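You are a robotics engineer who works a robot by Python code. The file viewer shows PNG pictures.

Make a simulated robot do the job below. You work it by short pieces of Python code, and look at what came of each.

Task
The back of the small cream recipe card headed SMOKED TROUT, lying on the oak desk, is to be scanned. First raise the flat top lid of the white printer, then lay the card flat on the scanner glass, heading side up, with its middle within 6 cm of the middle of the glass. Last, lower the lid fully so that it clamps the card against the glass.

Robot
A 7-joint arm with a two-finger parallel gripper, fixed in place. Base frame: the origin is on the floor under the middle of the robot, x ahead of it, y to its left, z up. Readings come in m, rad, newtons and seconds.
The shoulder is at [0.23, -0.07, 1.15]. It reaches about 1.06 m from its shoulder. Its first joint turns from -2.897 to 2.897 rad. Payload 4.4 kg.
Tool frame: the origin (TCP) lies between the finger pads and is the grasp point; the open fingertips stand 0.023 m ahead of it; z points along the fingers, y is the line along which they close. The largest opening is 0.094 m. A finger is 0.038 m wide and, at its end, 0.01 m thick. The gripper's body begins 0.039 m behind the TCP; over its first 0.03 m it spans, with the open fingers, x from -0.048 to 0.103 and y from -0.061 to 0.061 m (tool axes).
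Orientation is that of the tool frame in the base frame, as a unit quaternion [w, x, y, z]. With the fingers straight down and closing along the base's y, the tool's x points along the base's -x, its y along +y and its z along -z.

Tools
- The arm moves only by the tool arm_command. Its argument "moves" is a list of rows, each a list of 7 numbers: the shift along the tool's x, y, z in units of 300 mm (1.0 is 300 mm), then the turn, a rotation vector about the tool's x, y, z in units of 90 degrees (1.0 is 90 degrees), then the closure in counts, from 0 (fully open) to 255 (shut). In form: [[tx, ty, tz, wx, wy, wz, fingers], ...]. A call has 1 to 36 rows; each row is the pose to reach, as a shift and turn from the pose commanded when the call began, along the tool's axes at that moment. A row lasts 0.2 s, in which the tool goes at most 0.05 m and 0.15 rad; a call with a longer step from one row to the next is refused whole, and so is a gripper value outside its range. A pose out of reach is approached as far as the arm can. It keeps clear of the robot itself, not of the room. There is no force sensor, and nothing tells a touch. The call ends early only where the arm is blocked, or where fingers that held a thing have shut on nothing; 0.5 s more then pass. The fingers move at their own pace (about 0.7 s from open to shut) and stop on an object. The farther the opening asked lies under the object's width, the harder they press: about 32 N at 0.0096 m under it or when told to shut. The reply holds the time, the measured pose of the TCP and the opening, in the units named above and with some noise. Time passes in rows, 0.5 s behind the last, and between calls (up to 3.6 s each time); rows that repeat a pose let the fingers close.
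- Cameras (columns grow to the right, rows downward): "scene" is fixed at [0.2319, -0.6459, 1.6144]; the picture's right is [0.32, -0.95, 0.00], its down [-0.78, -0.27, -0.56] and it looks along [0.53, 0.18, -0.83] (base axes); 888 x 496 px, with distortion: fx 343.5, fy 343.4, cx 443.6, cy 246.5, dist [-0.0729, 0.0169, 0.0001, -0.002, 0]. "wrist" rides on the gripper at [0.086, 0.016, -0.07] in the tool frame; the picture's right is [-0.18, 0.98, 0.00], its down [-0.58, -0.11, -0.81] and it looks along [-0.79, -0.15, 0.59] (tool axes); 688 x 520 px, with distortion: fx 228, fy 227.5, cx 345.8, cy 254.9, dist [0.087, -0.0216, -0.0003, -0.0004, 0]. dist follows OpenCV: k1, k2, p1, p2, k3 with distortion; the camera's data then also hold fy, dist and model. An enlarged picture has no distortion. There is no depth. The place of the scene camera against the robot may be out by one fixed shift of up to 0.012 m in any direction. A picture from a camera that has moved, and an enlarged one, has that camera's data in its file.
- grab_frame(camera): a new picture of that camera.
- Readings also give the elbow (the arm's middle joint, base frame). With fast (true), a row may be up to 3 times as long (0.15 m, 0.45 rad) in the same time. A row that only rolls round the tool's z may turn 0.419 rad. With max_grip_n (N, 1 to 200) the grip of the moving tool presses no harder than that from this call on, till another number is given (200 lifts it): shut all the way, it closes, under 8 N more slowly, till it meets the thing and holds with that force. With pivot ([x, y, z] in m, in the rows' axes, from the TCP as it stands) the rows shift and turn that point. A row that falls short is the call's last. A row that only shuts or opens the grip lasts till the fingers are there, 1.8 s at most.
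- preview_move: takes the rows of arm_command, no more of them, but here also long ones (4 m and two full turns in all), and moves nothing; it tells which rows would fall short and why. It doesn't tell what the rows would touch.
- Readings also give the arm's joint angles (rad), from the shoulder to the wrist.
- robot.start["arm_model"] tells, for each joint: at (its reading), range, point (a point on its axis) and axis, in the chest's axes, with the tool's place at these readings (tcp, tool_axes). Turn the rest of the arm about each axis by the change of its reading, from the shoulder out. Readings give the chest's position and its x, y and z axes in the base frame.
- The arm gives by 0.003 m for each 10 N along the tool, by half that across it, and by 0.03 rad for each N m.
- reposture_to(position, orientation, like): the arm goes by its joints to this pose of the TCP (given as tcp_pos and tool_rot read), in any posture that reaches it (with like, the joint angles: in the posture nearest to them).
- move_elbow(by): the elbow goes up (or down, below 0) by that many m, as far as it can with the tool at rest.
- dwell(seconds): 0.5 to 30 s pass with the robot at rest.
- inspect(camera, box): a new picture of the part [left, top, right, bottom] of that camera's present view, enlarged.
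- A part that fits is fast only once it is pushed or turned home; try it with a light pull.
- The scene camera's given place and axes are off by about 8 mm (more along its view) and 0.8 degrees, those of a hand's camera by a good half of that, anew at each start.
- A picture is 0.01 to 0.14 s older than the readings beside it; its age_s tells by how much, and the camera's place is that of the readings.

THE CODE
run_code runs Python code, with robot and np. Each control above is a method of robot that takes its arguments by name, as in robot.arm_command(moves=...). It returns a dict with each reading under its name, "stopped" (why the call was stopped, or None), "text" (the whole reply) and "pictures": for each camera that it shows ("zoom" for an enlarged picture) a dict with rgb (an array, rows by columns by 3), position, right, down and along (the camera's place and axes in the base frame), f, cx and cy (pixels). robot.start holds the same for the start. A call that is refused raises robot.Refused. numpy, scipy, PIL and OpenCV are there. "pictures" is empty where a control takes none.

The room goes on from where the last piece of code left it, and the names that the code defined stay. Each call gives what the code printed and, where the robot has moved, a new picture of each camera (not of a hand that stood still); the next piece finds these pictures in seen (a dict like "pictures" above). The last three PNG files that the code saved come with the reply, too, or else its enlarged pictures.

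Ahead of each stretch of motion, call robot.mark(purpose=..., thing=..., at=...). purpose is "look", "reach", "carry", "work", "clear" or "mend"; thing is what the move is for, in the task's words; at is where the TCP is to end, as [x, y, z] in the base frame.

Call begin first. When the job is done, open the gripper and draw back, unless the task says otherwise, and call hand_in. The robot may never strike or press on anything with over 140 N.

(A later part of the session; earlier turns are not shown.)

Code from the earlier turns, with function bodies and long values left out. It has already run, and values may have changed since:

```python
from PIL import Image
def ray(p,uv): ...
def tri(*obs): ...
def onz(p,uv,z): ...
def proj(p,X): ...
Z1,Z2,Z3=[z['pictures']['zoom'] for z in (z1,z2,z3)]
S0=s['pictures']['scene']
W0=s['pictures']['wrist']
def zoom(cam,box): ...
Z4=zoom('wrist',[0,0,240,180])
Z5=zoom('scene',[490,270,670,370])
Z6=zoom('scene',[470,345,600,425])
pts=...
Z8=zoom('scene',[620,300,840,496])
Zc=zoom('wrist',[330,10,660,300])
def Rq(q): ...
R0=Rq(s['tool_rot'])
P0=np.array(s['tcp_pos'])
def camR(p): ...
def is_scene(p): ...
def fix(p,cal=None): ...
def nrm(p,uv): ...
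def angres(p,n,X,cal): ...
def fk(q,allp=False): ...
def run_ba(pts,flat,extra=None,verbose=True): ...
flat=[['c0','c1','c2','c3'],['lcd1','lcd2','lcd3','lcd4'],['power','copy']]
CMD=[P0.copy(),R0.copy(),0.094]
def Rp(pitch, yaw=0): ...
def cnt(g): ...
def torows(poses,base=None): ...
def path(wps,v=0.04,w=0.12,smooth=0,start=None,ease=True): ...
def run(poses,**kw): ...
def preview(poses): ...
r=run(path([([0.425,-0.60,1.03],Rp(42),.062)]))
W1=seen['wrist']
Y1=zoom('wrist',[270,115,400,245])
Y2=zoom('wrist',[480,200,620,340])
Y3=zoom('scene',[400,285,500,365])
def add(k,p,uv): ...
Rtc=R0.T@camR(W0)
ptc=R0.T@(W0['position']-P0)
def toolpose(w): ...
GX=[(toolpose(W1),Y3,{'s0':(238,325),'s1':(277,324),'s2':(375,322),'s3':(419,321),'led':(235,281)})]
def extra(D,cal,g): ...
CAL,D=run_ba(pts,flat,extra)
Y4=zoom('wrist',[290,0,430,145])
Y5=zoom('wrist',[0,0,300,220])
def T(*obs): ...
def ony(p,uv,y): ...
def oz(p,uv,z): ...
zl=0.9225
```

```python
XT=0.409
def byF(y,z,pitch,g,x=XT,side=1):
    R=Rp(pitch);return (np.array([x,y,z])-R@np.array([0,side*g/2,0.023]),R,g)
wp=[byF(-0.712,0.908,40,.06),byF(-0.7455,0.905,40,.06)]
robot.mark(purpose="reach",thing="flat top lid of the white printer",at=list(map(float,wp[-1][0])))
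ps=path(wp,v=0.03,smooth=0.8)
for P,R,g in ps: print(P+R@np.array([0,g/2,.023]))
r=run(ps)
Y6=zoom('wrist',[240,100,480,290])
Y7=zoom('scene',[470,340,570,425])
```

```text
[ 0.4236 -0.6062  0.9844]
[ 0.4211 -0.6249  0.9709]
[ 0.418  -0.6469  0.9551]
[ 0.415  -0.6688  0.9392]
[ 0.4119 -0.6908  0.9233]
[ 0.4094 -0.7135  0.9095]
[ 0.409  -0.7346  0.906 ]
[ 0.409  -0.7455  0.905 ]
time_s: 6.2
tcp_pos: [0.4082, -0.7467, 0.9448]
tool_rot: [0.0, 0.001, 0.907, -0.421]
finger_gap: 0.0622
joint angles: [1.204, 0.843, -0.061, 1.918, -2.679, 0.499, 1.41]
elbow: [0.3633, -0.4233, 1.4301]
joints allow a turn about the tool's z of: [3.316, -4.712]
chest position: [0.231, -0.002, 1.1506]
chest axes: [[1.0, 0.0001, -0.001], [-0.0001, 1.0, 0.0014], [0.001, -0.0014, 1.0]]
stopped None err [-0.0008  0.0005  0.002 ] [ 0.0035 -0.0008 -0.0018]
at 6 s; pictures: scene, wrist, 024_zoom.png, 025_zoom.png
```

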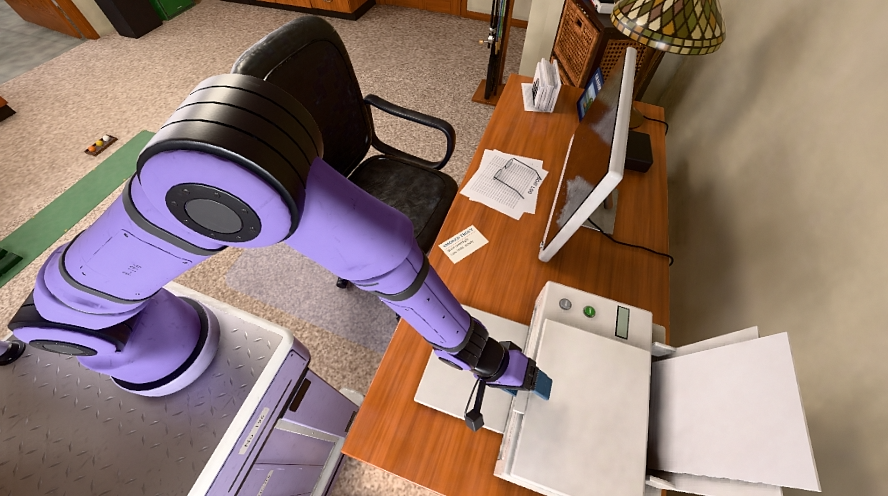

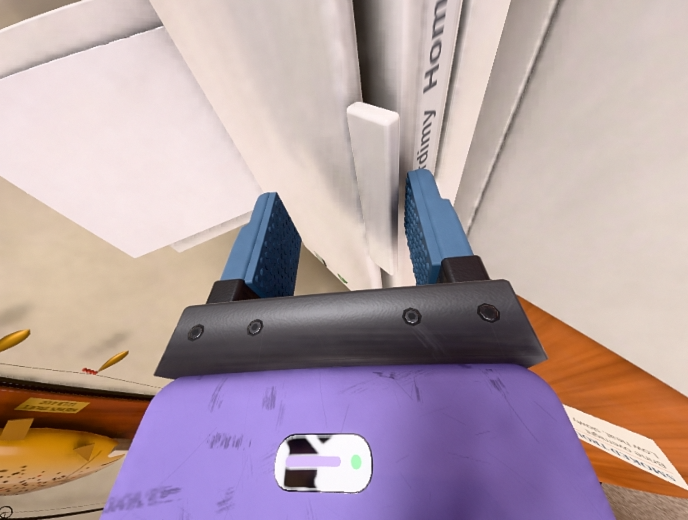

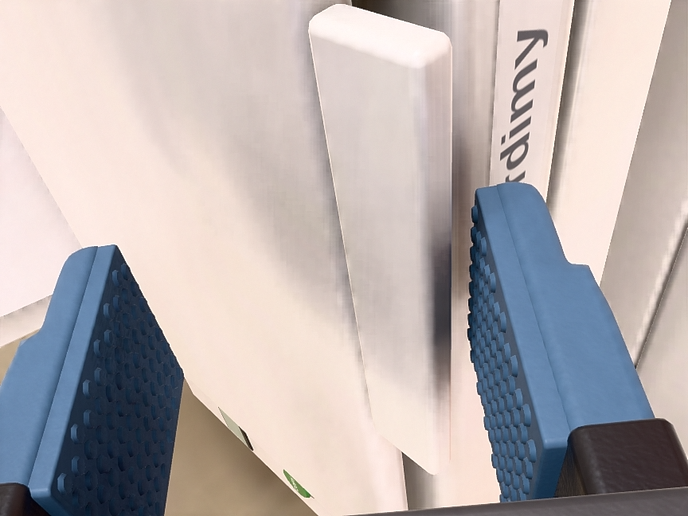

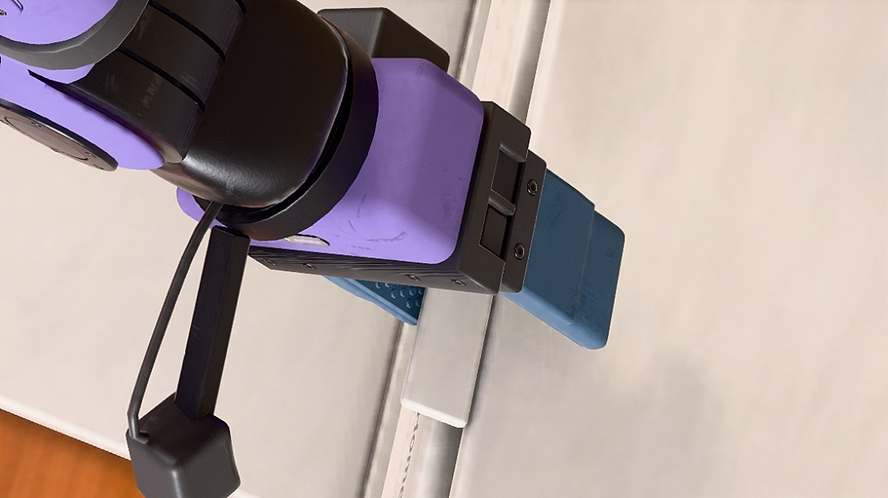

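```python
def onx(p,uv,x):
    o,d=ray(fix(p),uv);return o+d*(x-o[0])/d[0]
for uv in [(308,30),(338,3),(449,35),(422,68)]: print(onx(Y6,uv,0.360))
print(T((Y6,(422,68)),(Z6,(308,394))),T((Y6,(308,30)),(Z6,(374,412))))
P,R=toolpose(Y6);print(P,P+R@np.array([0,.0311,.023]))
print(proj(fix(Y6),P+R@np.array([.019,.0311,.023])),proj(fix(Y6),P+R@np.array([.019,-.0311,.023])))
# finger outline in tool frame
for uv in [(476,190),(497,184),(535,187),(568,263),(590,266),(650,418),(572,430),(545,445)]:
    o,d=ray(fix(Y6),uv);o=R.T@(o-P);d=R.T@d;print(uv,o+d*(0.019-o[0])/d[0])
```

```text
[ 0.36   -0.7567  0.925 ]
[ 0.36   -0.7589  0.9177]
[ 0.36   -0.7392  0.9175]
[ 0.36   -0.7367  0.9247]
(array([ 0.3611, -0.7394,  0.9222]), [0.0006, 0.0006]) (array([ 0.3623, -0.7605,  0.9221]), [0.0003, 0.0003])
[ 0.4088 -0.7471  0.9443] [ 0.4087 -0.7446  0.9057]
[473.0159 186.4502] [119.2508 241.4181]
(476, 190) [0.019  0.0314 0.0219]
(497, 184) [0.019  0.0349 0.0227]
(535, 187) [0.019  0.0405 0.0204]
(568, 263) [0.019  0.0413 0.0019]
(590, 266) [0.019  0.044  0.0006]
(650, 418) [ 0.019   0.0441 -0.026 ]
(572, 430) [ 0.019   0.0352 -0.0266]
(545, 445) [ 0.019   0.0317 -0.0283]
at 6 s; pictures: none, as the robot has not moved
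```

```python
HY,HZ=-0.985,0.913
def arcF(phi,rad,pitch=40,g=.06):
    a=np.radians(phi);return byF(HY+rad*np.cos(a),HZ+rad*np.sin(a),pitch,g)
wp=[byF(-0.747,0.922,40,.06),arcF(4.5,0.232),arcF(8,0.222),arcF(13,0.214)]+[arcF(a,0.210) for a in range(20,73,4)]
robot.mark(purpose="work",thing="flat top lid of the white printer",at=list(map(float,arcF(98,0.21)[0])))
ps=path(wp[:3],v=0.009,ease=False)
ps+=path(wp[3:],v=0.02,start=ps[-1])
print(len(ps))
r=run(ps)
Y8=zoom('scene',[490,290,760,496])
```

```text
18
time_s: 10.3
tcp_pos: [0.4069, -0.9214, 1.1525]
tool_rot: [0.001, 0.0, 0.907, -0.422]
finger_gap: 0.0598
joint angles: [0.995, 0.866, -0.59, 1.332, -2.365, -0.232, 1.25]
elbow: [0.4145, -0.4015, 1.4238]
joints allow a turn about the tool's z of: [2.094, -4.538]
chest position: [0.2311, -0.0021, 1.1506]
chest axes: [[1.0, 0.0, -0.0011], [0.0, 1.0, 0.0014], [0.0011, -0.0014, 1.0]]
stopped None err [-0.0021  0.0004  0.002 ] [ 0.0017 -0.0018  0.0008]
at 10 s; pictures: scene, wrist, 028_zoom.png
```

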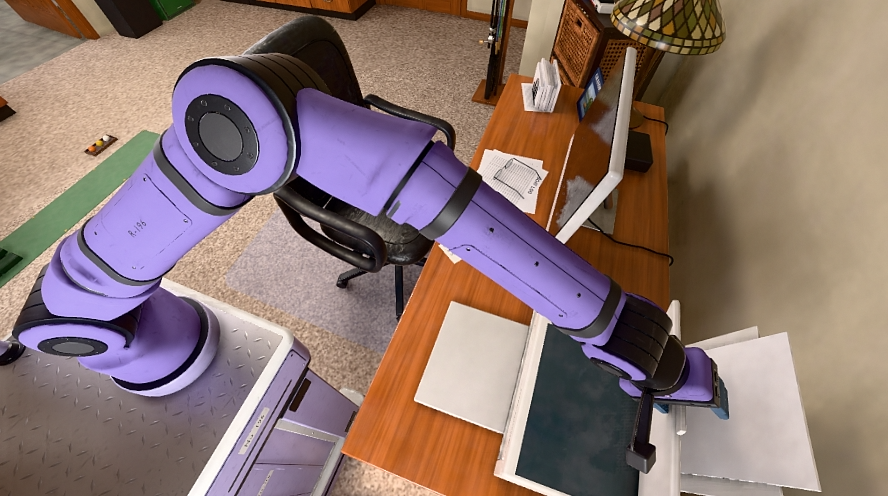

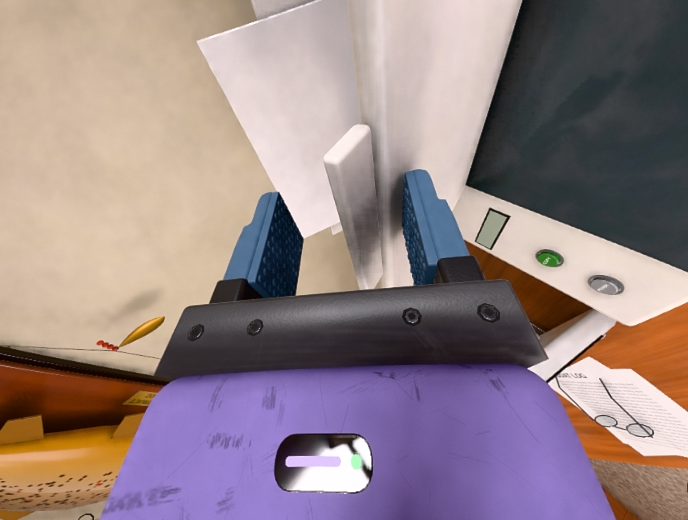

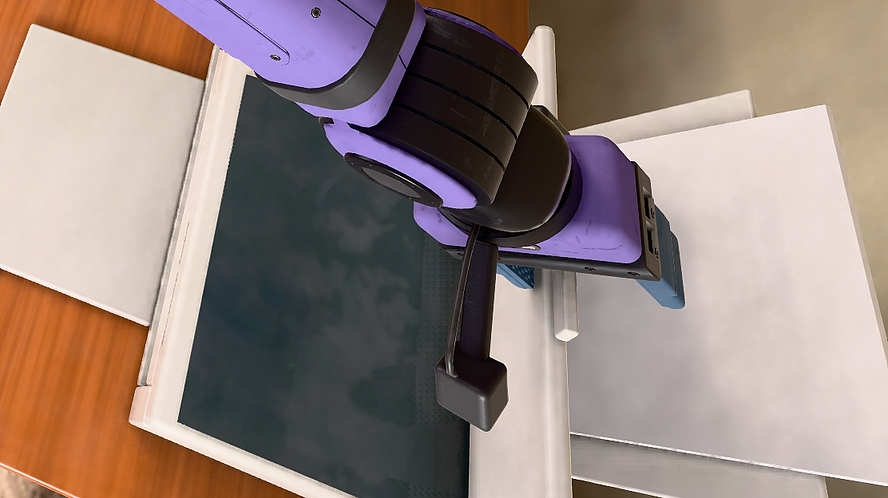

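```python
W2=seen['wrist'];S2=seen['scene']
Y9=zoom('wrist',[280,90,500,260])
for uv in [(246,75),(178,422)]: print('glass',oz(Y8,uv,0.909))
for uv in [(467,184),(522,0),(686,271)]: print('glass',oz(W2,uv,0.909))
for uv in [(326,160),(336,168),(370,127),(360,124)]: print('tab',onx(W2,uv,0.3605))
print(T((W2,(549,260)),*pts['copy']),T((W2,(605,288)),*pts['power']))
Y10=zoom('wrist',[455,175,640,310])
```

```text
glass [ 0.5582 -0.7707  0.909 ]
glass [ 0.2613 -0.7711  0.909 ]
glass [ 0.5574 -0.983   0.909 ]
glass [ 0.3856 -0.9857  0.909 ]
glass [ 0.5582 -0.7774  0.909 ]
tab [ 0.3605 -0.9167  1.1532]
tab [ 0.3605 -0.9108  1.1539]
tab [ 0.3605 -0.9185  1.1329]
tab [ 0.3605 -0.9231  1.1332]
(array([ 0.6158, -0.8546,  0.9129]), [0.0006, 0.0002, 0.0011, 0.0012]) (array([ 0.6164, -0.8001,  0.9127]), [0.0002, 0.0003, 0.0009, 0.0005])
at 10 s; pictures: 030_zoom.png, 031_zoom.png
```

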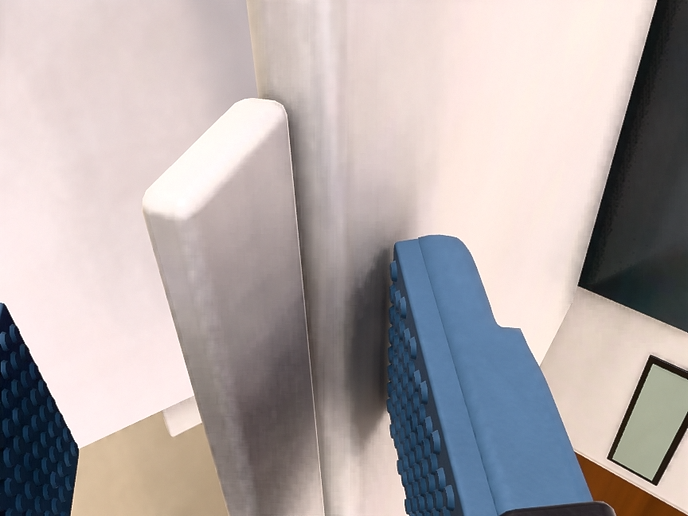

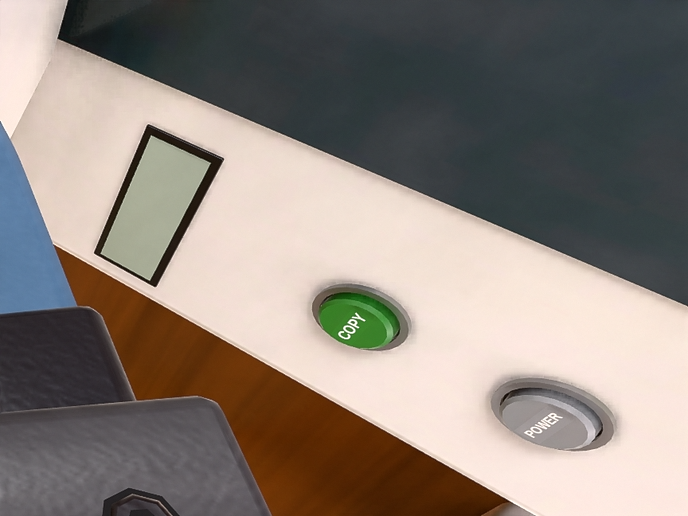

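```python
wp=[arcF(68.5,0.21)]
robot.mark(purpose="clear",thing="flat top lid of the white printer",at=list(map(float,wp[-1][0])))
r=run(path(wp,v=0.012))
Y11=zoom('wrist',[280,90,500,260])
```

```text
time_s: 11.2
tcp_pos: [0.4069, -0.9087, 1.147]
tool_rot: [0.001, 0.001, 0.906, -0.423]
finger_gap: 0.0595
joint angles: [0.993, 0.84, -0.565, 1.384, -2.354, -0.19, 1.22]
elbow: [0.4159, -0.3949, 1.4351]
joints allow a turn about the tool's z of: [2.094, -4.538]
chest position: [0.231, -0.0021, 1.1506]
chest axes: [[1.0, -0.0001, -0.0011], [0.0001, 1.0, 0.0014], [0.0011, -0.0014, 1.0]]
stopped None err [-0.0021  0.001   0.0008] [-0.001  -0.0027 -0.001 ]
at 11 s; pictures: scene, wrist, 033_zoom.png
```

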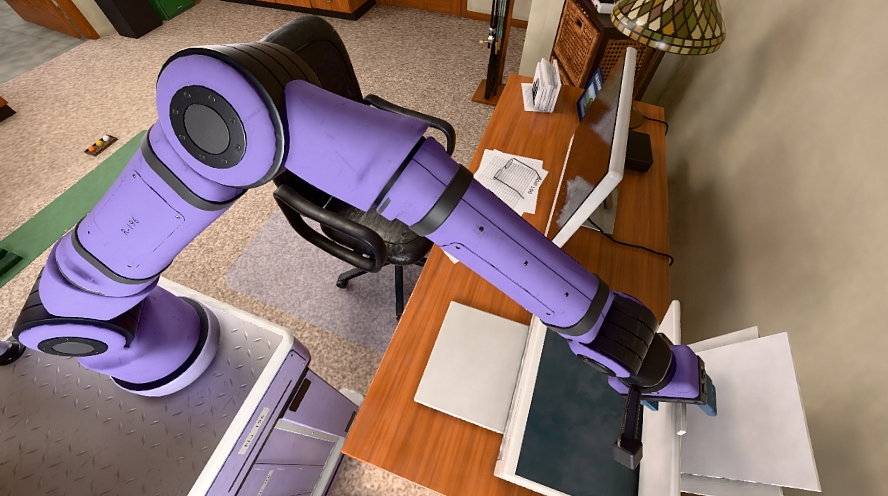

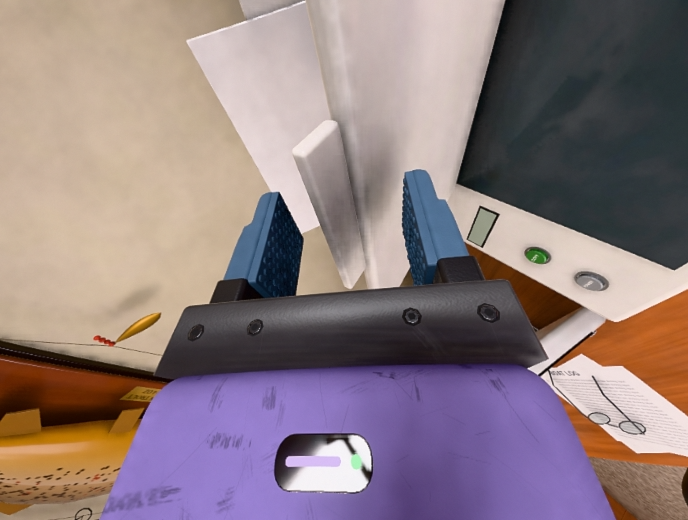

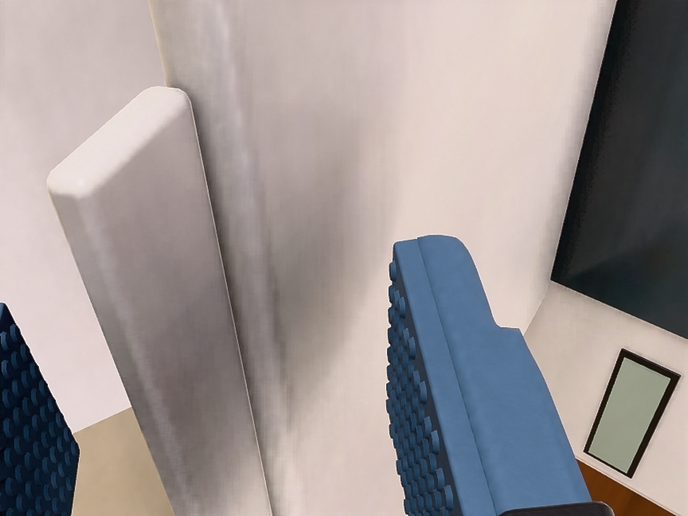

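```python
print(onx(Y9,(182,219),0.3605),onx(Y11,(85,197),0.3605))
print('arm front',T((S0,(378,243)),(Zc,(132,165))),'arm rear',T((S0,(280,193)),(Zc,(415,165))))
print('back top',T((S0,(240,62)),(Zc,(565,315))))
print('monitor',T((S0,(543,260)),(W0,(214,174))),T((S0,(622,176)),(W0,(128,275))))
zd=0.785
for p,uv in [(Z1,(360,0)),(Z1,(137,497)),(Z2,(0,388)),(Z2,(160,5)),(Y2,(686,367)),(Y2,(412,514)),(Z3,(386,0)),(Z3,(405,0)),(Z3,(480,290)),(Z3,(497,290))]: print('edge',oz(p,uv,zd))
im=Image.fromarray(Z3['rgb']).crop((340,0,600,260)).resize((780,780),Image.LANCZOS);im.save('a.png')
```

```text
[ 0.3605 -0.912   1.1528] [ 0.3605 -0.9113  1.1518]
arm front (array([ 0.7201, -0.2598,  0.7336]), [0.0001, 0.0001]) arm rear (array([0.7849, 0.1383, 0.7464]), [0.0021, 0.0021])
back top (array([ 0.4493, -0.3157,  1.4334]), [0.035, 0.035])
monitor (array([ 0.789 , -0.7442,  0.801 ]), [0.0001, 0.0001]) (array([ 0.7884, -0.8113,  1.1501]), [0.0023, 0.0023])
edge [ 0.9018 -0.4356  0.785 ]
edge [ 0.6031 -0.4362  0.785 ]
edge [ 0.1849 -0.4478  0.785 ]
edge [ 0.6769 -0.4347  0.785 ]
edge [ 0.6347 -0.437   0.785 ]
edge [ 0.7861 -0.4367  0.785 ]
edge [ 0.6587 -0.4374  0.785 ]
edge [ 0.6602 -0.4291  0.785 ]
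edge [ 0.8011 -0.4361  0.785 ]
edge [ 0.8027 -0.4272  0.785 ]
at 11 s; pictures: a.png
```

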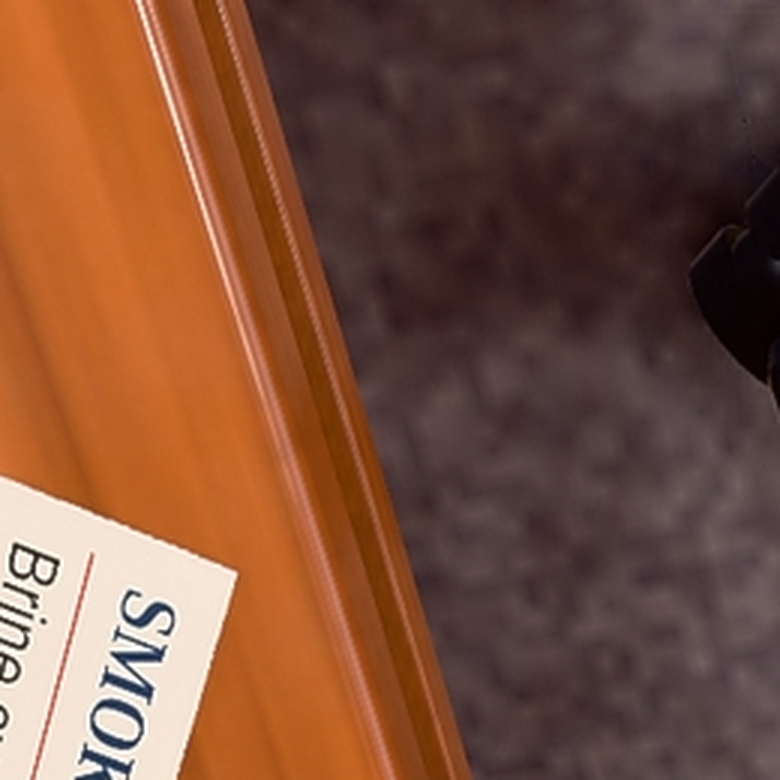

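```python
for z in (0.70,0.74,0.78):
    print(z,[oz(Zc,uv,z)[:2] for uv in [(135,150),(200,147),(280,140),(400,145),(135,183),(280,178)]])
    print(z,[oz(S0,uv,z)[:2] for uv in [(375,250),(350,231),(310,213),(285,198),(384,240),(320,207)]])
print('base corner',[oz(S0,(293,335),z) for z in (0.85,0.9,0.95)])
C=np.array([D['c%d'%i] for i in range(4)]);cc=C.mean(0);u=(C[1]+C[2]-C[0]-C[3]);u[2]=0;u/=np.linalg.norm(u)
yaw0=np.degrees(np.arctan2(u[1],u[0]))+90;print(cc,u,yaw0)
YAW1=20;u1=np.array([np.sin(np.radians(YAW1)),-np.cos(np.radians(YAW1)),0])
cc1=np.array([0.665,-0.435,zd])+u1*0.021
print(cc1,cc1-u1*0.0635)
ps=[(np.array([0.45,-0.80,1.2]),Rp(48),.06),(cc+u*.015+[0,0,.10],Rp(90,yaw0),.04),(cc+u*.015+[0,0,.023],Rp(90,yaw0),.04),(cc1+u1*.015+[0,0,.023],Rp(90,YAW1),.04),
(cc1-u1*.06+[0,0,.08],Rp(60,YAW1),.04),(cc1-u1*.11+[0,0,.03],Rp(20,YAW1),.04),(cc1-u1*.11,Rp(0,YAW1),.04),(cc1-u1*.0635,Rp(0,YAW1),.04),
(np.array([0.55,-0.5,0.98]),Rp(10,10),0),(np.array([0.41,-0.80,0.95]),Rp(15),0)]
preview(ps);
```

```text
0.7 [array([ 0.7145, -0.2527]), array([ 0.7277, -0.1575]), array([ 0.7393, -0.0425]), array([0.7777, 0.1331]), array([ 0.7611, -0.2567]), array([ 0.7941, -0.0329])]
0.7 [array([ 0.7112, -0.248 ]), array([ 0.7498, -0.1381]), array([0.77  , 0.0277]), array([0.7983, 0.1492]), array([ 0.7559, -0.2584]), array([0.805 , 0.0092])]
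0.74 [array([ 0.699 , -0.2541]), array([ 0.7114, -0.1642]), array([ 0.7224, -0.0556]), array([0.7586, 0.1102]), array([ 0.7429, -0.2579]), array([ 0.7741, -0.0465])]
0.74 [array([ 0.6901, -0.2652]), array([ 0.727, -0.16 ]), array([ 0.7463, -0.0015]), array([0.7734, 0.1147]), array([ 0.7328, -0.2751]), array([ 0.7798, -0.0192])]
0.78 [array([ 0.6834, -0.2554]), array([ 0.6952, -0.1708]), array([ 0.7055, -0.0687]), array([0.7396, 0.0873]), array([ 0.7248, -0.259 ]), array([ 0.7541, -0.0602])]
0.78 [array([ 0.669 , -0.2823]), array([ 0.7042, -0.182 ]), array([ 0.7226, -0.0307]), array([0.7485, 0.0802]), array([ 0.7097, -0.2917]), array([ 0.7546, -0.0476])]
base corner [array([ 0.3568, -0.2367,  0.85  ]), array([ 0.3484, -0.2631,  0.9   ]), array([ 0.3401, -0.2894,  0.95  ])]
[ 0.7752 -0.5173  0.7854] [ 0.8299 -0.558   0.    ] 56.085553511469776
[ 0.6722 -0.4547  0.785 ] [ 0.6505 -0.3951  0.785 ]
every row is in reach
at 11 s; pictures: scene, wrist
```

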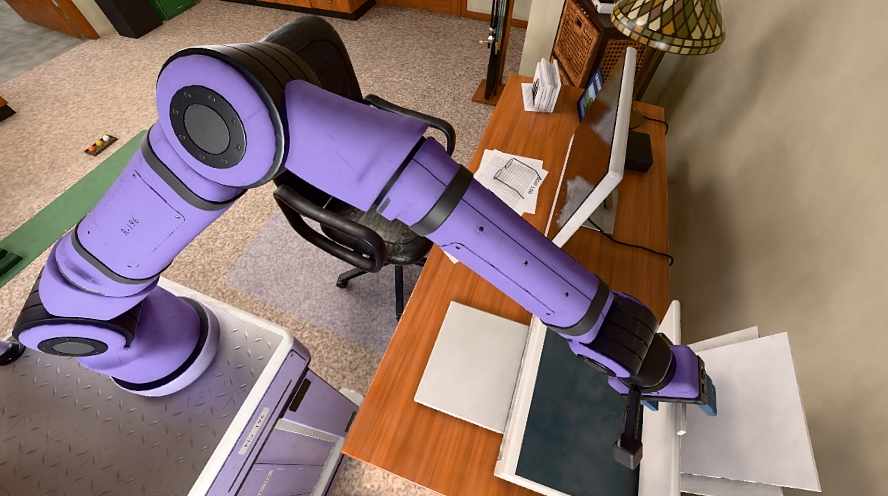

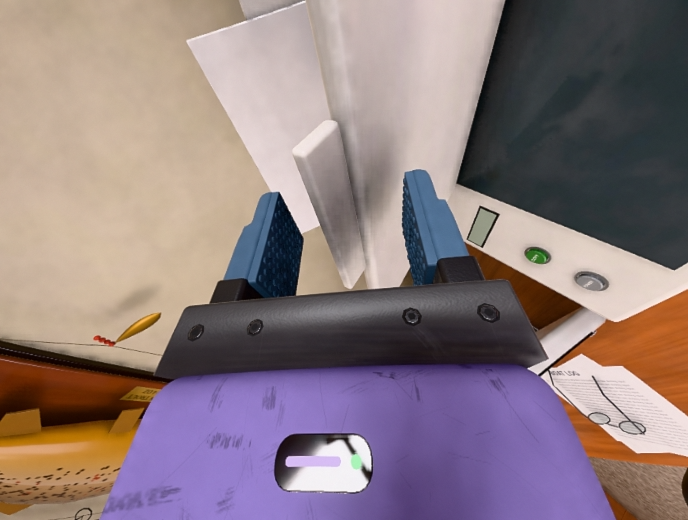

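```python
GP=0.048;OFF=0.024
pc=cc+u*OFF;pc[2]=zd
wp=[(CMD[0]+[0,0.07,0.05],Rp(42),.06),(np.array([0.52,-0.68,1.16]),Rp(62,20),.056),(pc+[-0.01,0,.14],Rp(88,yaw0-2),GP),(pc+[0,0,.023+.022],Rp(90,yaw0),GP)]
ps=path(wp,v=0.04,smooth=1.5)
for P,R,g in ps[:5]: print(P+R@np.array([0,-g/2,.023]))
robot.mark(purpose="reach",thing="recipe card headed SMOKED TROUT",at=list(map(float,pc+[0,0,.022])))
print(len(ps))
r=run(ps)
```

```text
[ 0.409  -0.9324  1.1643]
[ 0.4092 -0.9055  1.1828]
[ 0.4159 -0.8739  1.1962]
[ 0.436  -0.8421  1.192 ]
[ 0.4606 -0.81    1.182 ]
21
time_s: 15.9
tcp_pos: [0.7947, -0.529, 0.8323]
tool_rot: [0.001, -0.469, 0.883, 0.0]
finger_gap: 0.0473
joint angles: [0.414, 1.183, -0.459, 1.358, -2.491, -0.747, 1.061]
elbow: [0.6301, -0.2635, 1.2913]
joints allow a turn about the tool's z of: [2.094, -4.189]
chest position: [0.2321, -0.0017, 1.1491]
chest axes: [[1.0, 0.0001, -0.0015], [-0.0001, 1.0, 0.001], [0.0015, -0.001, 1.0]]
stopped None err [-0.0004  0.0017  0.0023] [ 0.0009 -0.0018 -0.0024]
at 16 s; pictures: scene, wrist
```

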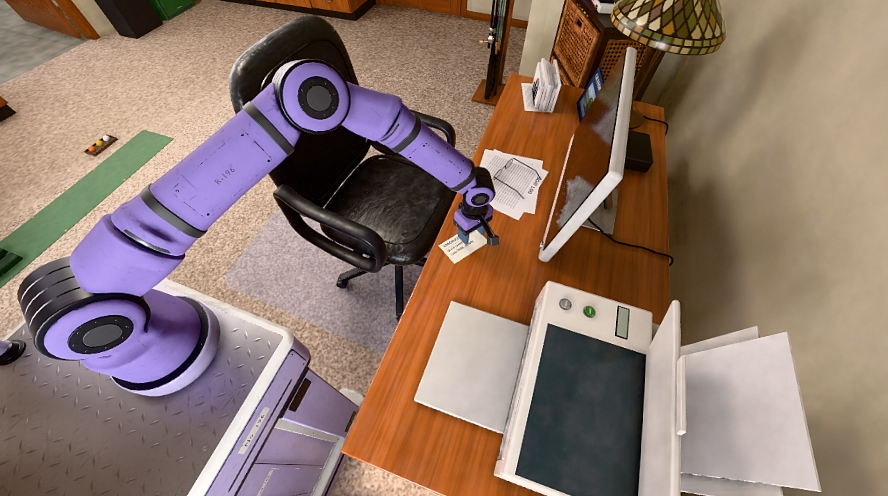

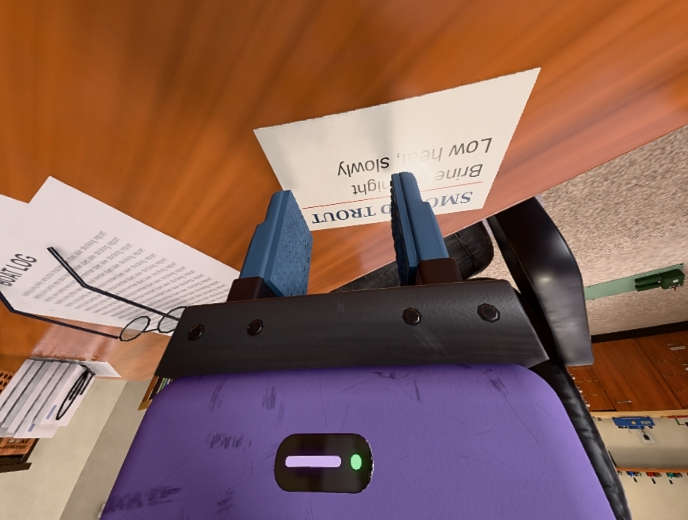

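```python
W3=seen['wrist'];S3=seen['scene']
X1=zoom('wrist',[235,105,315,165]);X2=zoom('wrist',[495,45,575,105]);X3=zoom('wrist',[440,175,520,235])
for k,uv in [('c2',(253.5,129.5)),('c3',(541,68)),('c0',(482,208))]:
    print(k,T((W3,uv),*pts[k]),oz(W3,uv,zd))
print(toolpose(W3)[0],toolpose(X1)[0])
```

```text
c2 (array([ 0.8045, -0.5829,  0.7886]), [0.0008, 0.0007, 0.0005]) [ 0.8063 -0.5819  0.785 ]
c3 (array([ 0.7025, -0.513 ,  0.7845]), [0.0012, 0.0002, 0.0008, 0.0004]) [ 0.7034 -0.5124  0.785 ]
c0 (array([ 0.7446, -0.4505,  0.7846]), [0.0004, 0.0008, 0.0006, 0.0003]) [ 0.7449 -0.4509  0.785 ]
[ 0.7946 -0.5289  0.8323] [ 0.7946 -0.5289  0.8323]
at 16 s; pictures: 039_zoom.png, 040_zoom.png, 041_zoom.png
```

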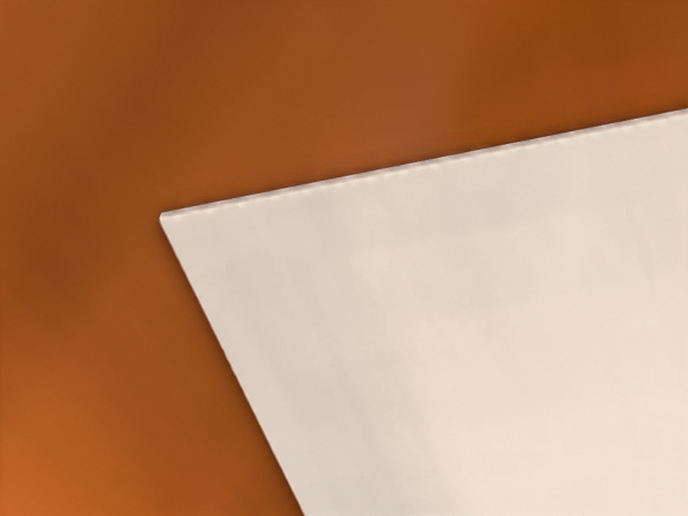

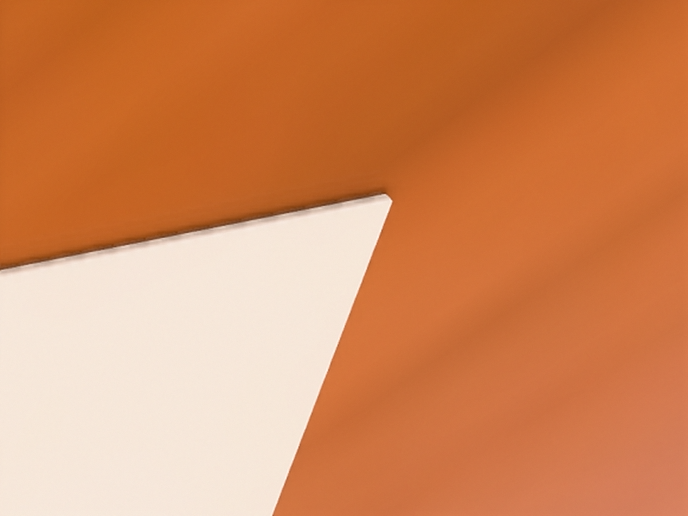

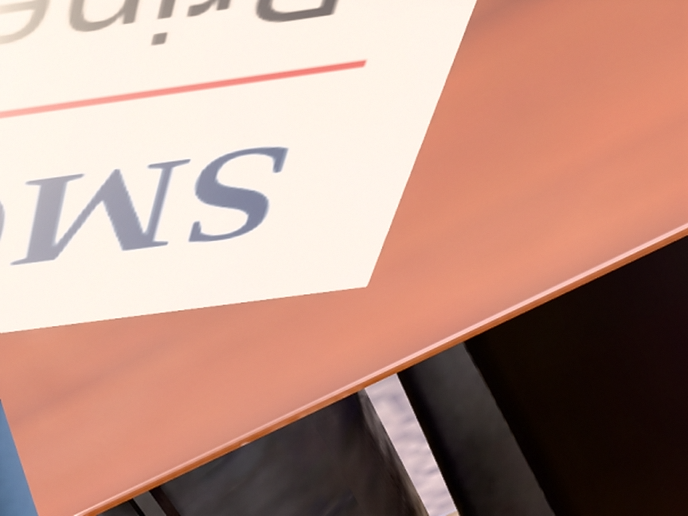

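```python
for z in (0.782,0.783,0.784,0.785,0.786):
    a,b,c=oz(X1,(160,219),z),oz(X2,(393,201),z),oz(X3,(367,287),z)
    print(z,np.linalg.norm(a-b),np.linalg.norm(b-c),np.degrees(np.arccos((a-b)@(c-b)/np.linalg.norm(a-b)/np.linalg.norm(b-c))),a,b,c)
print(oz(X3,(78,515),0.782),oz(X3,(686,236),0.782))
add('c2',X1,(160,219));add('c3',X2,(393,201));add('c0',X3,(367,287))
add('lcd1',Y10,(157,287));add('lcd2',Y10,(94,252));add('lcd3',Y10,(148,124));add('lcd4',Y10,(224,158))
CAL,D=run_ba(pts,flat,extra)
print([np.linalg.norm(D['c%d'%i]-D['c%d'%((i+1)%4)]) for i in range(4)])
```

```text
0.782 0.12762063238619772 0.07636981428312743 90.01389280142588 [ 0.8086 -0.5816  0.782 ] [ 0.7027 -0.5104  0.782 ] [ 0.7452 -0.447   0.782 ]
0.783 0.12655575010186024 0.07573257514108847 90.01389280142592 [ 0.8079 -0.5817  0.783 ] [ 0.7029 -0.5111  0.783 ] [ 0.7452 -0.4482  0.783 ]
0.784 0.12549086781752272 0.07509533599904951 90.01389280142592 [ 0.8073 -0.5818  0.784 ] [ 0.7032 -0.5118  0.784 ] [ 0.7451 -0.4494  0.784 ]
0.785 0.12442598553318523 0.07445809685701053 90.01389280142595 [ 0.8067 -0.5819  0.785 ] [ 0.7034 -0.5124  0.785 ] [ 0.745  -0.4506  0.785 ]
0.786 0.12336110324884776 0.07382085771497163 90.01389280142592 [ 0.8061 -0.5819  0.786 ] [ 0.7037 -0.5131  0.786 ] [ 0.7449 -0.4518  0.786 ]
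[ 0.7744 -0.4363  0.782 ] [ 0.7255 -0.4352  0.782 ]
cost 12.028261436257603 cal [-0.006   0.0015 -0.0003 -0.0134 -0.0004 -0.0188 -0.0006  0.0006 -0.0001 -0.0048  0.007  -0.0036] 
sd [0.0017 0.0013 0.0006 0.0018 0.0021 0.0012 0.0002 0.0005 0.0005 0.0011 0.0011 0.0009] 
g [ 0.0264 -0.0481  0.0395  0.0217  0.0282  0.0066 -0.0752]
power [ 0.6161 -0.7991  0.9126] [0.0011 0.001  0.001 ]
copy [ 0.6157 -0.8537  0.9128] [0.0011 0.0011 0.001 ]
lcd1 [ 0.6547 -0.9148  0.9076] [0.0011 0.0008 0.001 ]
lcd2 [ 0.6551 -0.9431  0.9077] [0.0011 0.0008 0.001 ]
lcd3 [ 0.5793 -0.943   0.9076] [0.0011 0.0008 0.0011]
lcd4 [ 0.579  -0.9154  0.9075] [0.0011 0.0008 0.0011]
lidFR [ 0.5619 -0.7615  0.9218] [0.0024 0.0023 0.0023]
tabout [ 0.4593 -0.7386  0.9222] [0.0017 0.0023 0.0023]
tabin [ 0.4588 -0.7595  0.924 ] [0.0017 0.0024 0.0022]
tray [ 0.5896 -0.5424  0.7913] [0.0042 0.0016 0.0052]
c0 [ 0.7444 -0.4489  0.7842] [0.0004 0.0007 0.0007]
c1 [ 0.8495 -0.5196  0.7842] [0.0012 0.001  0.0009]
c2 [ 0.807  -0.582   0.7843] [0.0006 0.0005 0.0009]
c3 [ 0.7024 -0.5117  0.7841] [0.0005 0.0005 0.0007]
[np.float64(0.12661524917889522), np.float64(0.07559561386406308), np.float64(0.12604401753929517), np.float64(0.07553295122322247)]
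at 16 s; pictures: none, as the robot has not moved
```

```python
C=np.array([D['c%d'%i] for i in range(4)]);cc=C.mean(0)
pc=cc+u*OFF+[0,-0.001,0];pc[2]=0.802
robot.mark(purpose="reach",thing="recipe card headed SMOKED TROUT",at=list(map(float,pc)))
R=Rp(90,yaw0)
ps=[(pc+[0,0,h],R,GP) for h in (0.019,0.009,0.003,0)]
r=run(ps)
print(toolpose(robot.grab_frame(camera='wrist')['pictures']['wrist'])[0])
```

```text
time_s: 16.9
tcp_pos: [0.7959, -0.5285, 0.8067]
tool_rot: [0.001, -0.469, 0.883, 0.0]
finger_gap: 0.0473
joint angles: [0.415, 1.229, -0.454, 1.332, -2.471, -0.731, 1.058]
elbow: [0.6353, -0.2694, 1.2723]
joints allow a turn about the tool's z of: [2.094, -4.189]
chest position: [0.2319, -0.0016, 1.1491]
chest axes: [[1.0, 0.0, -0.0014], [0.0, 1.0, 0.0008], [0.0014, -0.0008, 1.0]]
stopped None err [0.0002 0.0014 0.0047] [ 0.0009 -0.0018 -0.0024]
[ 0.7962 -0.5291  0.8069]
at 17 s; pictures: scene, wrist
```

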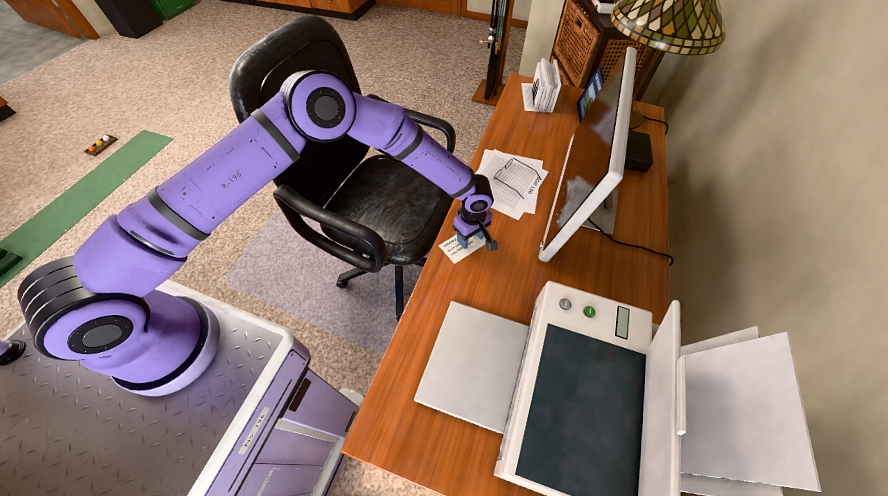

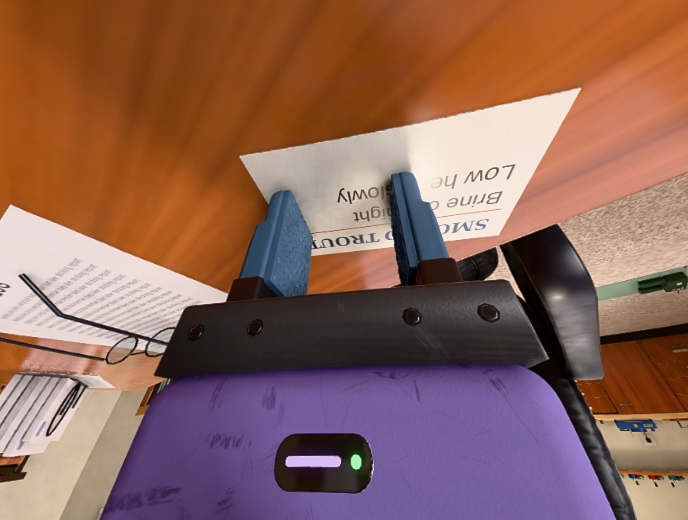

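```python
zc=0.7838
cc1=np.array([0.675,-0.4355,zc])+u1*0.022
p1=cc1+u1*OFF+[0,-0.001,0];p1[2]=0.8022
robot.mark(purpose="work",thing="recipe card headed SMOKED TROUT",at=list(map(float,p1)))
r=run(path([(p1,Rp(90,YAW1),GP)],v=0.014,w=0.08))
X4=zoom('scene',[385,225,485,315])
```

```text
time_s: 19.4
tcp_pos: [0.6924, -0.4787, 0.8071]
tool_rot: [0.001, -0.174, 0.985, -0.001]
finger_gap: 0.0474
joint angles: [0.375, 1.107, -0.478, 1.73, -2.22, -0.545, 1.344]
elbow: [0.6258, -0.2424, 1.3238]
joints allow a turn about the tool's z of: [1.92, -4.712]
chest position: [0.2319, -0.0015, 1.1491]
chest axes: [[1.0, 0.0, -0.0013], [0.0, 1.0, 0.0007], [0.0013, -0.0007, 1.0]]
stopped None err [0.0017 0.001  0.0049] [-0.0016 -0.0023  0.0006]
at 19 s; pictures: scene, wrist, 046_zoom.png
```

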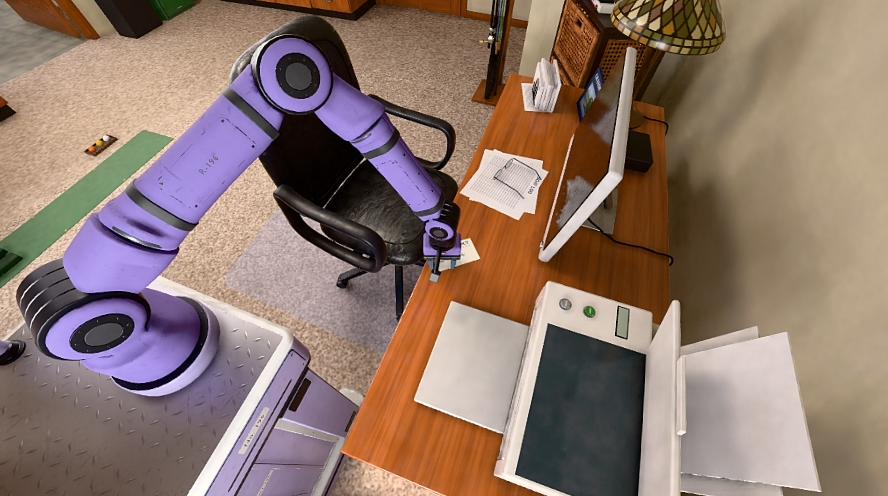

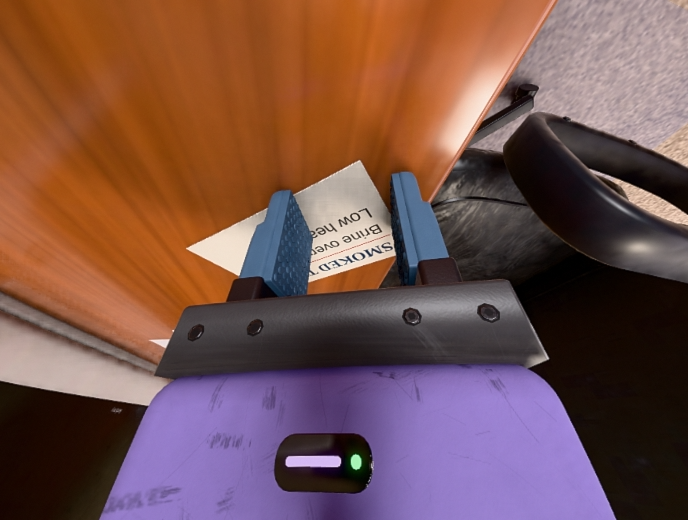

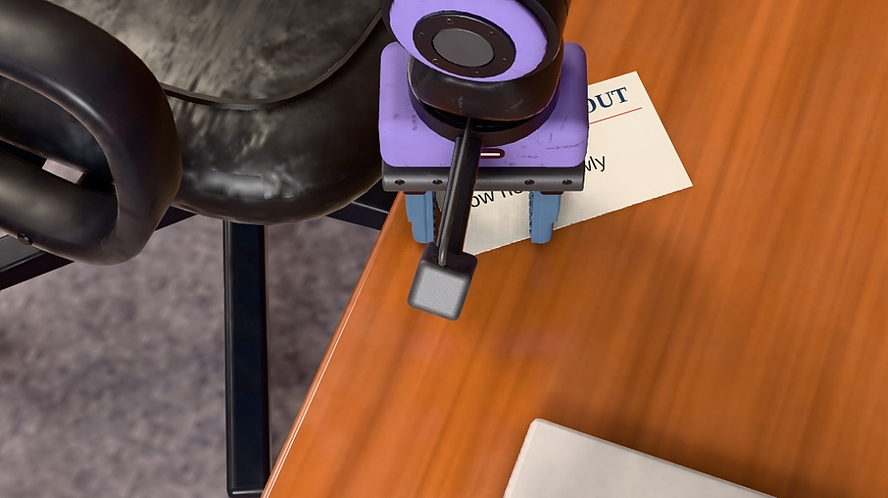

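```python
W4=seen['wrist']
a,b=oz(W4,(186,248),zc),oz(W4,(360,160),zc)
print(a,b,np.linalg.norm(a-b),oz(X4,(636,71),zc),oz(X4,(693,186),zc))
def cardfrom(c2,c3):
    uu=(c2-c3)/np.linalg.norm(c2-c3);vv=np.array([-uu[1],uu[0],0]);m=(c2+c3)/2+vv*0.038
    print('centre',m,'yaw',np.degrees(np.arctan2(uu[1],uu[0]))+90,'c0',m-uu*.0635+vv*.038,'c3',m-uu*.0635-vv*.038)
    return m,uu,vv
m,uu,vv=cardfrom(a,b);print(m-cc,cc1-cc)
X5=zoom('wrist',[250,145,450,295])
X6=zoom('wrist',[255,170,335,230])
print(toolpose(X5))
```

```text
[ 0.7415 -0.575   0.7838] [ 0.6605 -0.4783  0.7838] 0.12620774409752694 [ 0.8015 -0.5255  0.7838] [ 0.7429 -0.5745  0.7838]
centre [ 0.7302 -0.5023  0.7838] yaw 39.93557483486401 c0 [ 0.7186 -0.4292  0.7838] c3 [ 0.6603 -0.478   0.7838]
[-0.0456  0.0133 -0.0004] [-0.0933  0.0594 -0.0004]
(array([ 0.6911, -0.479 ,  0.8065]), array([[-0.9385, -0.3452,  0.001 ],
       [-0.3452,  0.9385, -0.0011],
       [-0.0006, -0.0014, -1.    ]]))
at 19 s; pictures: 048_zoom.png, 049_zoom.png
```

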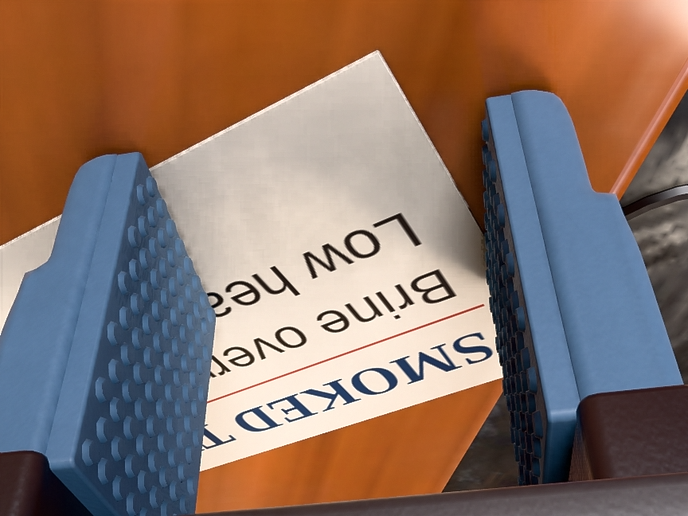

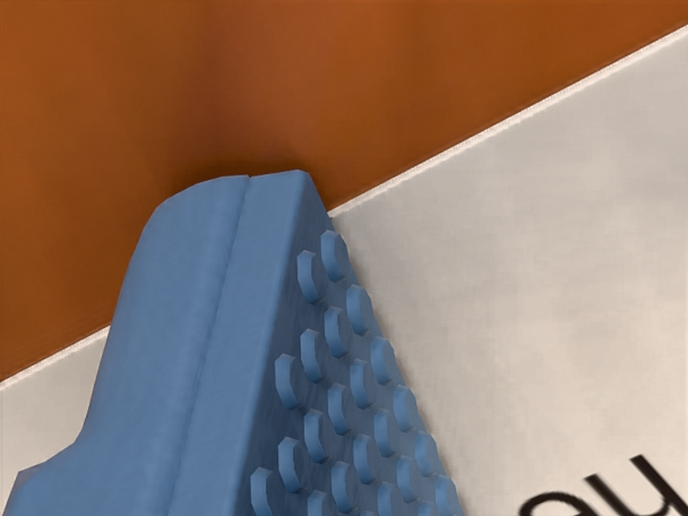

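```python
BIAS=np.array([0,0.0013,0.0022])   # reading minus command in free air
def byTip(X,pitch,yaw,g,side):
    R=Rp(pitch,yaw);return (np.array(X,float)-R@np.array([0,side*g/2,0.023])-BIAS,R,g)
U0=np.array([0.728,-0.498,zc])
wp=[(CMD[0]+[0,0,0.018],CMD[1],GP),byTip(U0+[-0.01,0,0.032],80,16,.094,-1),byTip(U0+[0,0,0.016],67,12,.094,-1)]
ps=path(wp,v=0.018,w=0.1,smooth=0.7,ease=False)
ps+=[byTip(U0+[0,0,h],67,12,.094,-1) for h in (0.007,0.001,-0.0022)]
for P,R,g in ps: print(P+BIAS+R@np.array([0,-g/2,.023]),P+BIAS+R@np.array([.019,g/2,.023]),round(g,3))
robot.mark(purpose="mend",thing="recipe card headed SMOKED TROUT",at=list(map(float,ps[-1][0])))
r=run(ps)
X7=zoom('wrist',[190,160,310,250])
P,R=toolpose(X7);print(P+R@np.array([0,-.047,.023]))
```

```text
[ 0.6995 -0.5009  0.7964] [ 0.6649 -0.4611  0.7962] 0.049
[ 0.707  -0.4999  0.8049] [ 0.6681 -0.4432  0.8003] 0.066
[ 0.7156 -0.4985  0.8127] [ 0.6728 -0.4213  0.7996] 0.087
[ 0.7207 -0.4983  0.8116] [ 0.6787 -0.4148  0.7898] 0.094
[ 0.7244 -0.4983  0.8057] [ 0.6851 -0.4159  0.7763] 0.094
[ 0.728  -0.498   0.7998] [ 0.6914 -0.4173  0.7631] 0.094
[ 0.728  -0.498   0.7908] [ 0.6914 -0.4173  0.7541] 0.094
[ 0.728  -0.498   0.7848] [ 0.6914 -0.4173  0.7481] 0.094
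[ 0.728  -0.498   0.7816] [ 0.6914 -0.4173  0.7449] 0.094
time_s: 21.4
tcp_pos: [0.7173, -0.4457, 0.7859]
tool_rot: [0.021, -0.1, 0.974, -0.201]
finger_gap: 0.0939
joint angles: [0.361, 1.082, -0.271, 1.852, -2.012, 0.086, 1.339]
elbow: [0.6288, -0.2334, 1.3319]
joints allow a turn about the tool's z of: [2.793, -5.236]
chest position: [0.232, -0.0015, 1.1491]
chest axes: [[1.0, 0.0, -0.0014], [0.0, 1.0, 0.0008], [0.0014, -0.0008, 1.0]]
stopped None err [0.0002 0.0025 0.0037] [-0.0054 -0.0019 -0.0047]
[ 0.7297 -0.497   0.783 ]
at 21 s; pictures: scene, wrist, 051_zoom.png
```

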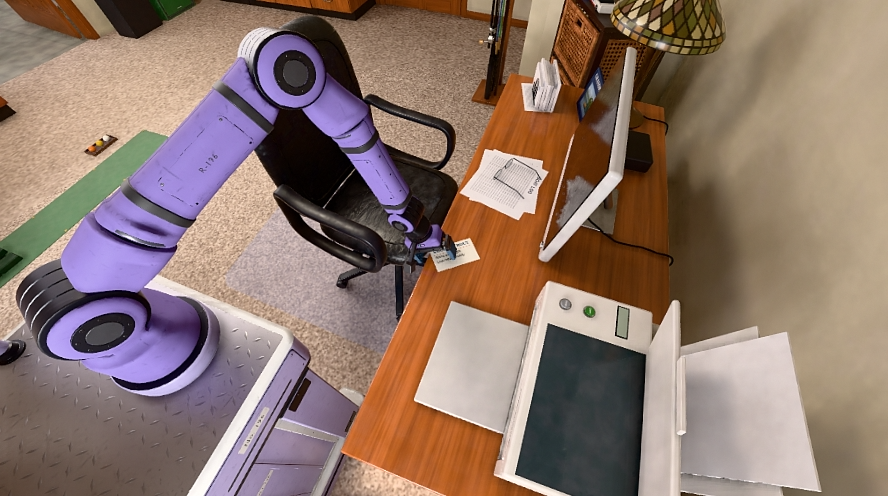

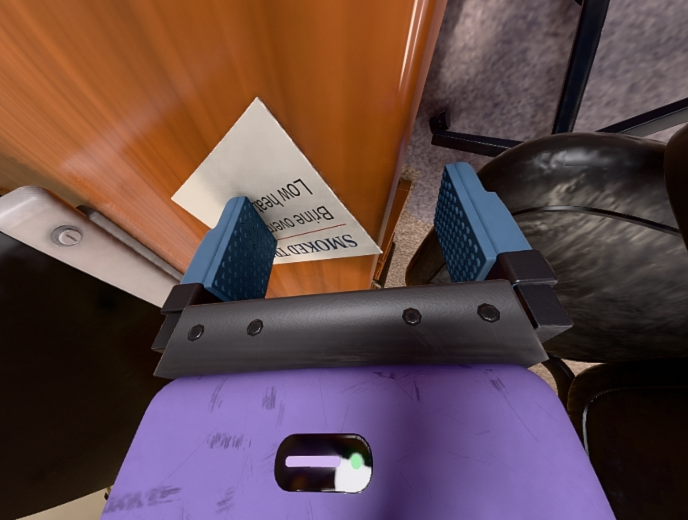

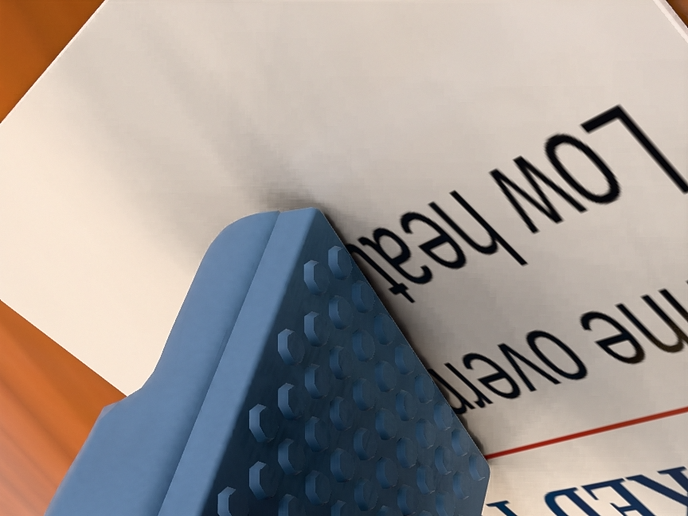

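```python
p1=CMD[0]+[-0.016,0.043,0]
robot.mark(purpose="work",thing="recipe card headed SMOKED TROUT",at=list(map(float,p1)))
r=run(path([(p1,CMD[1],.094)],v=0.006))
X8=zoom('scene',[385,215,485,305])
```

```text
time_s: 23.8
tcp_pos: [0.6999, -0.4034, 0.7863]
tool_rot: [0.021, -0.102, 0.974, -0.203]
finger_gap: 0.0939
joint angles: [0.405, 1.042, -0.145, 1.957, -2.101, 0.225, 1.417]
elbow: [0.6164, -0.2421, 1.3494]
joints allow a turn about the tool's z of: [2.793, -5.236]
chest position: [0.2319, -0.0014, 1.1491]
chest axes: [[1.0, 0.0, -0.0014], [0.0, 1.0, 0.0007], [0.0014, -0.0007, 1.0]]
stopped None err [-0.0012  0.0018  0.0041] [-0.0094 -0.0015 -0.0009]
at 24 s; pictures: scene, wrist, 054_zoom.png
```

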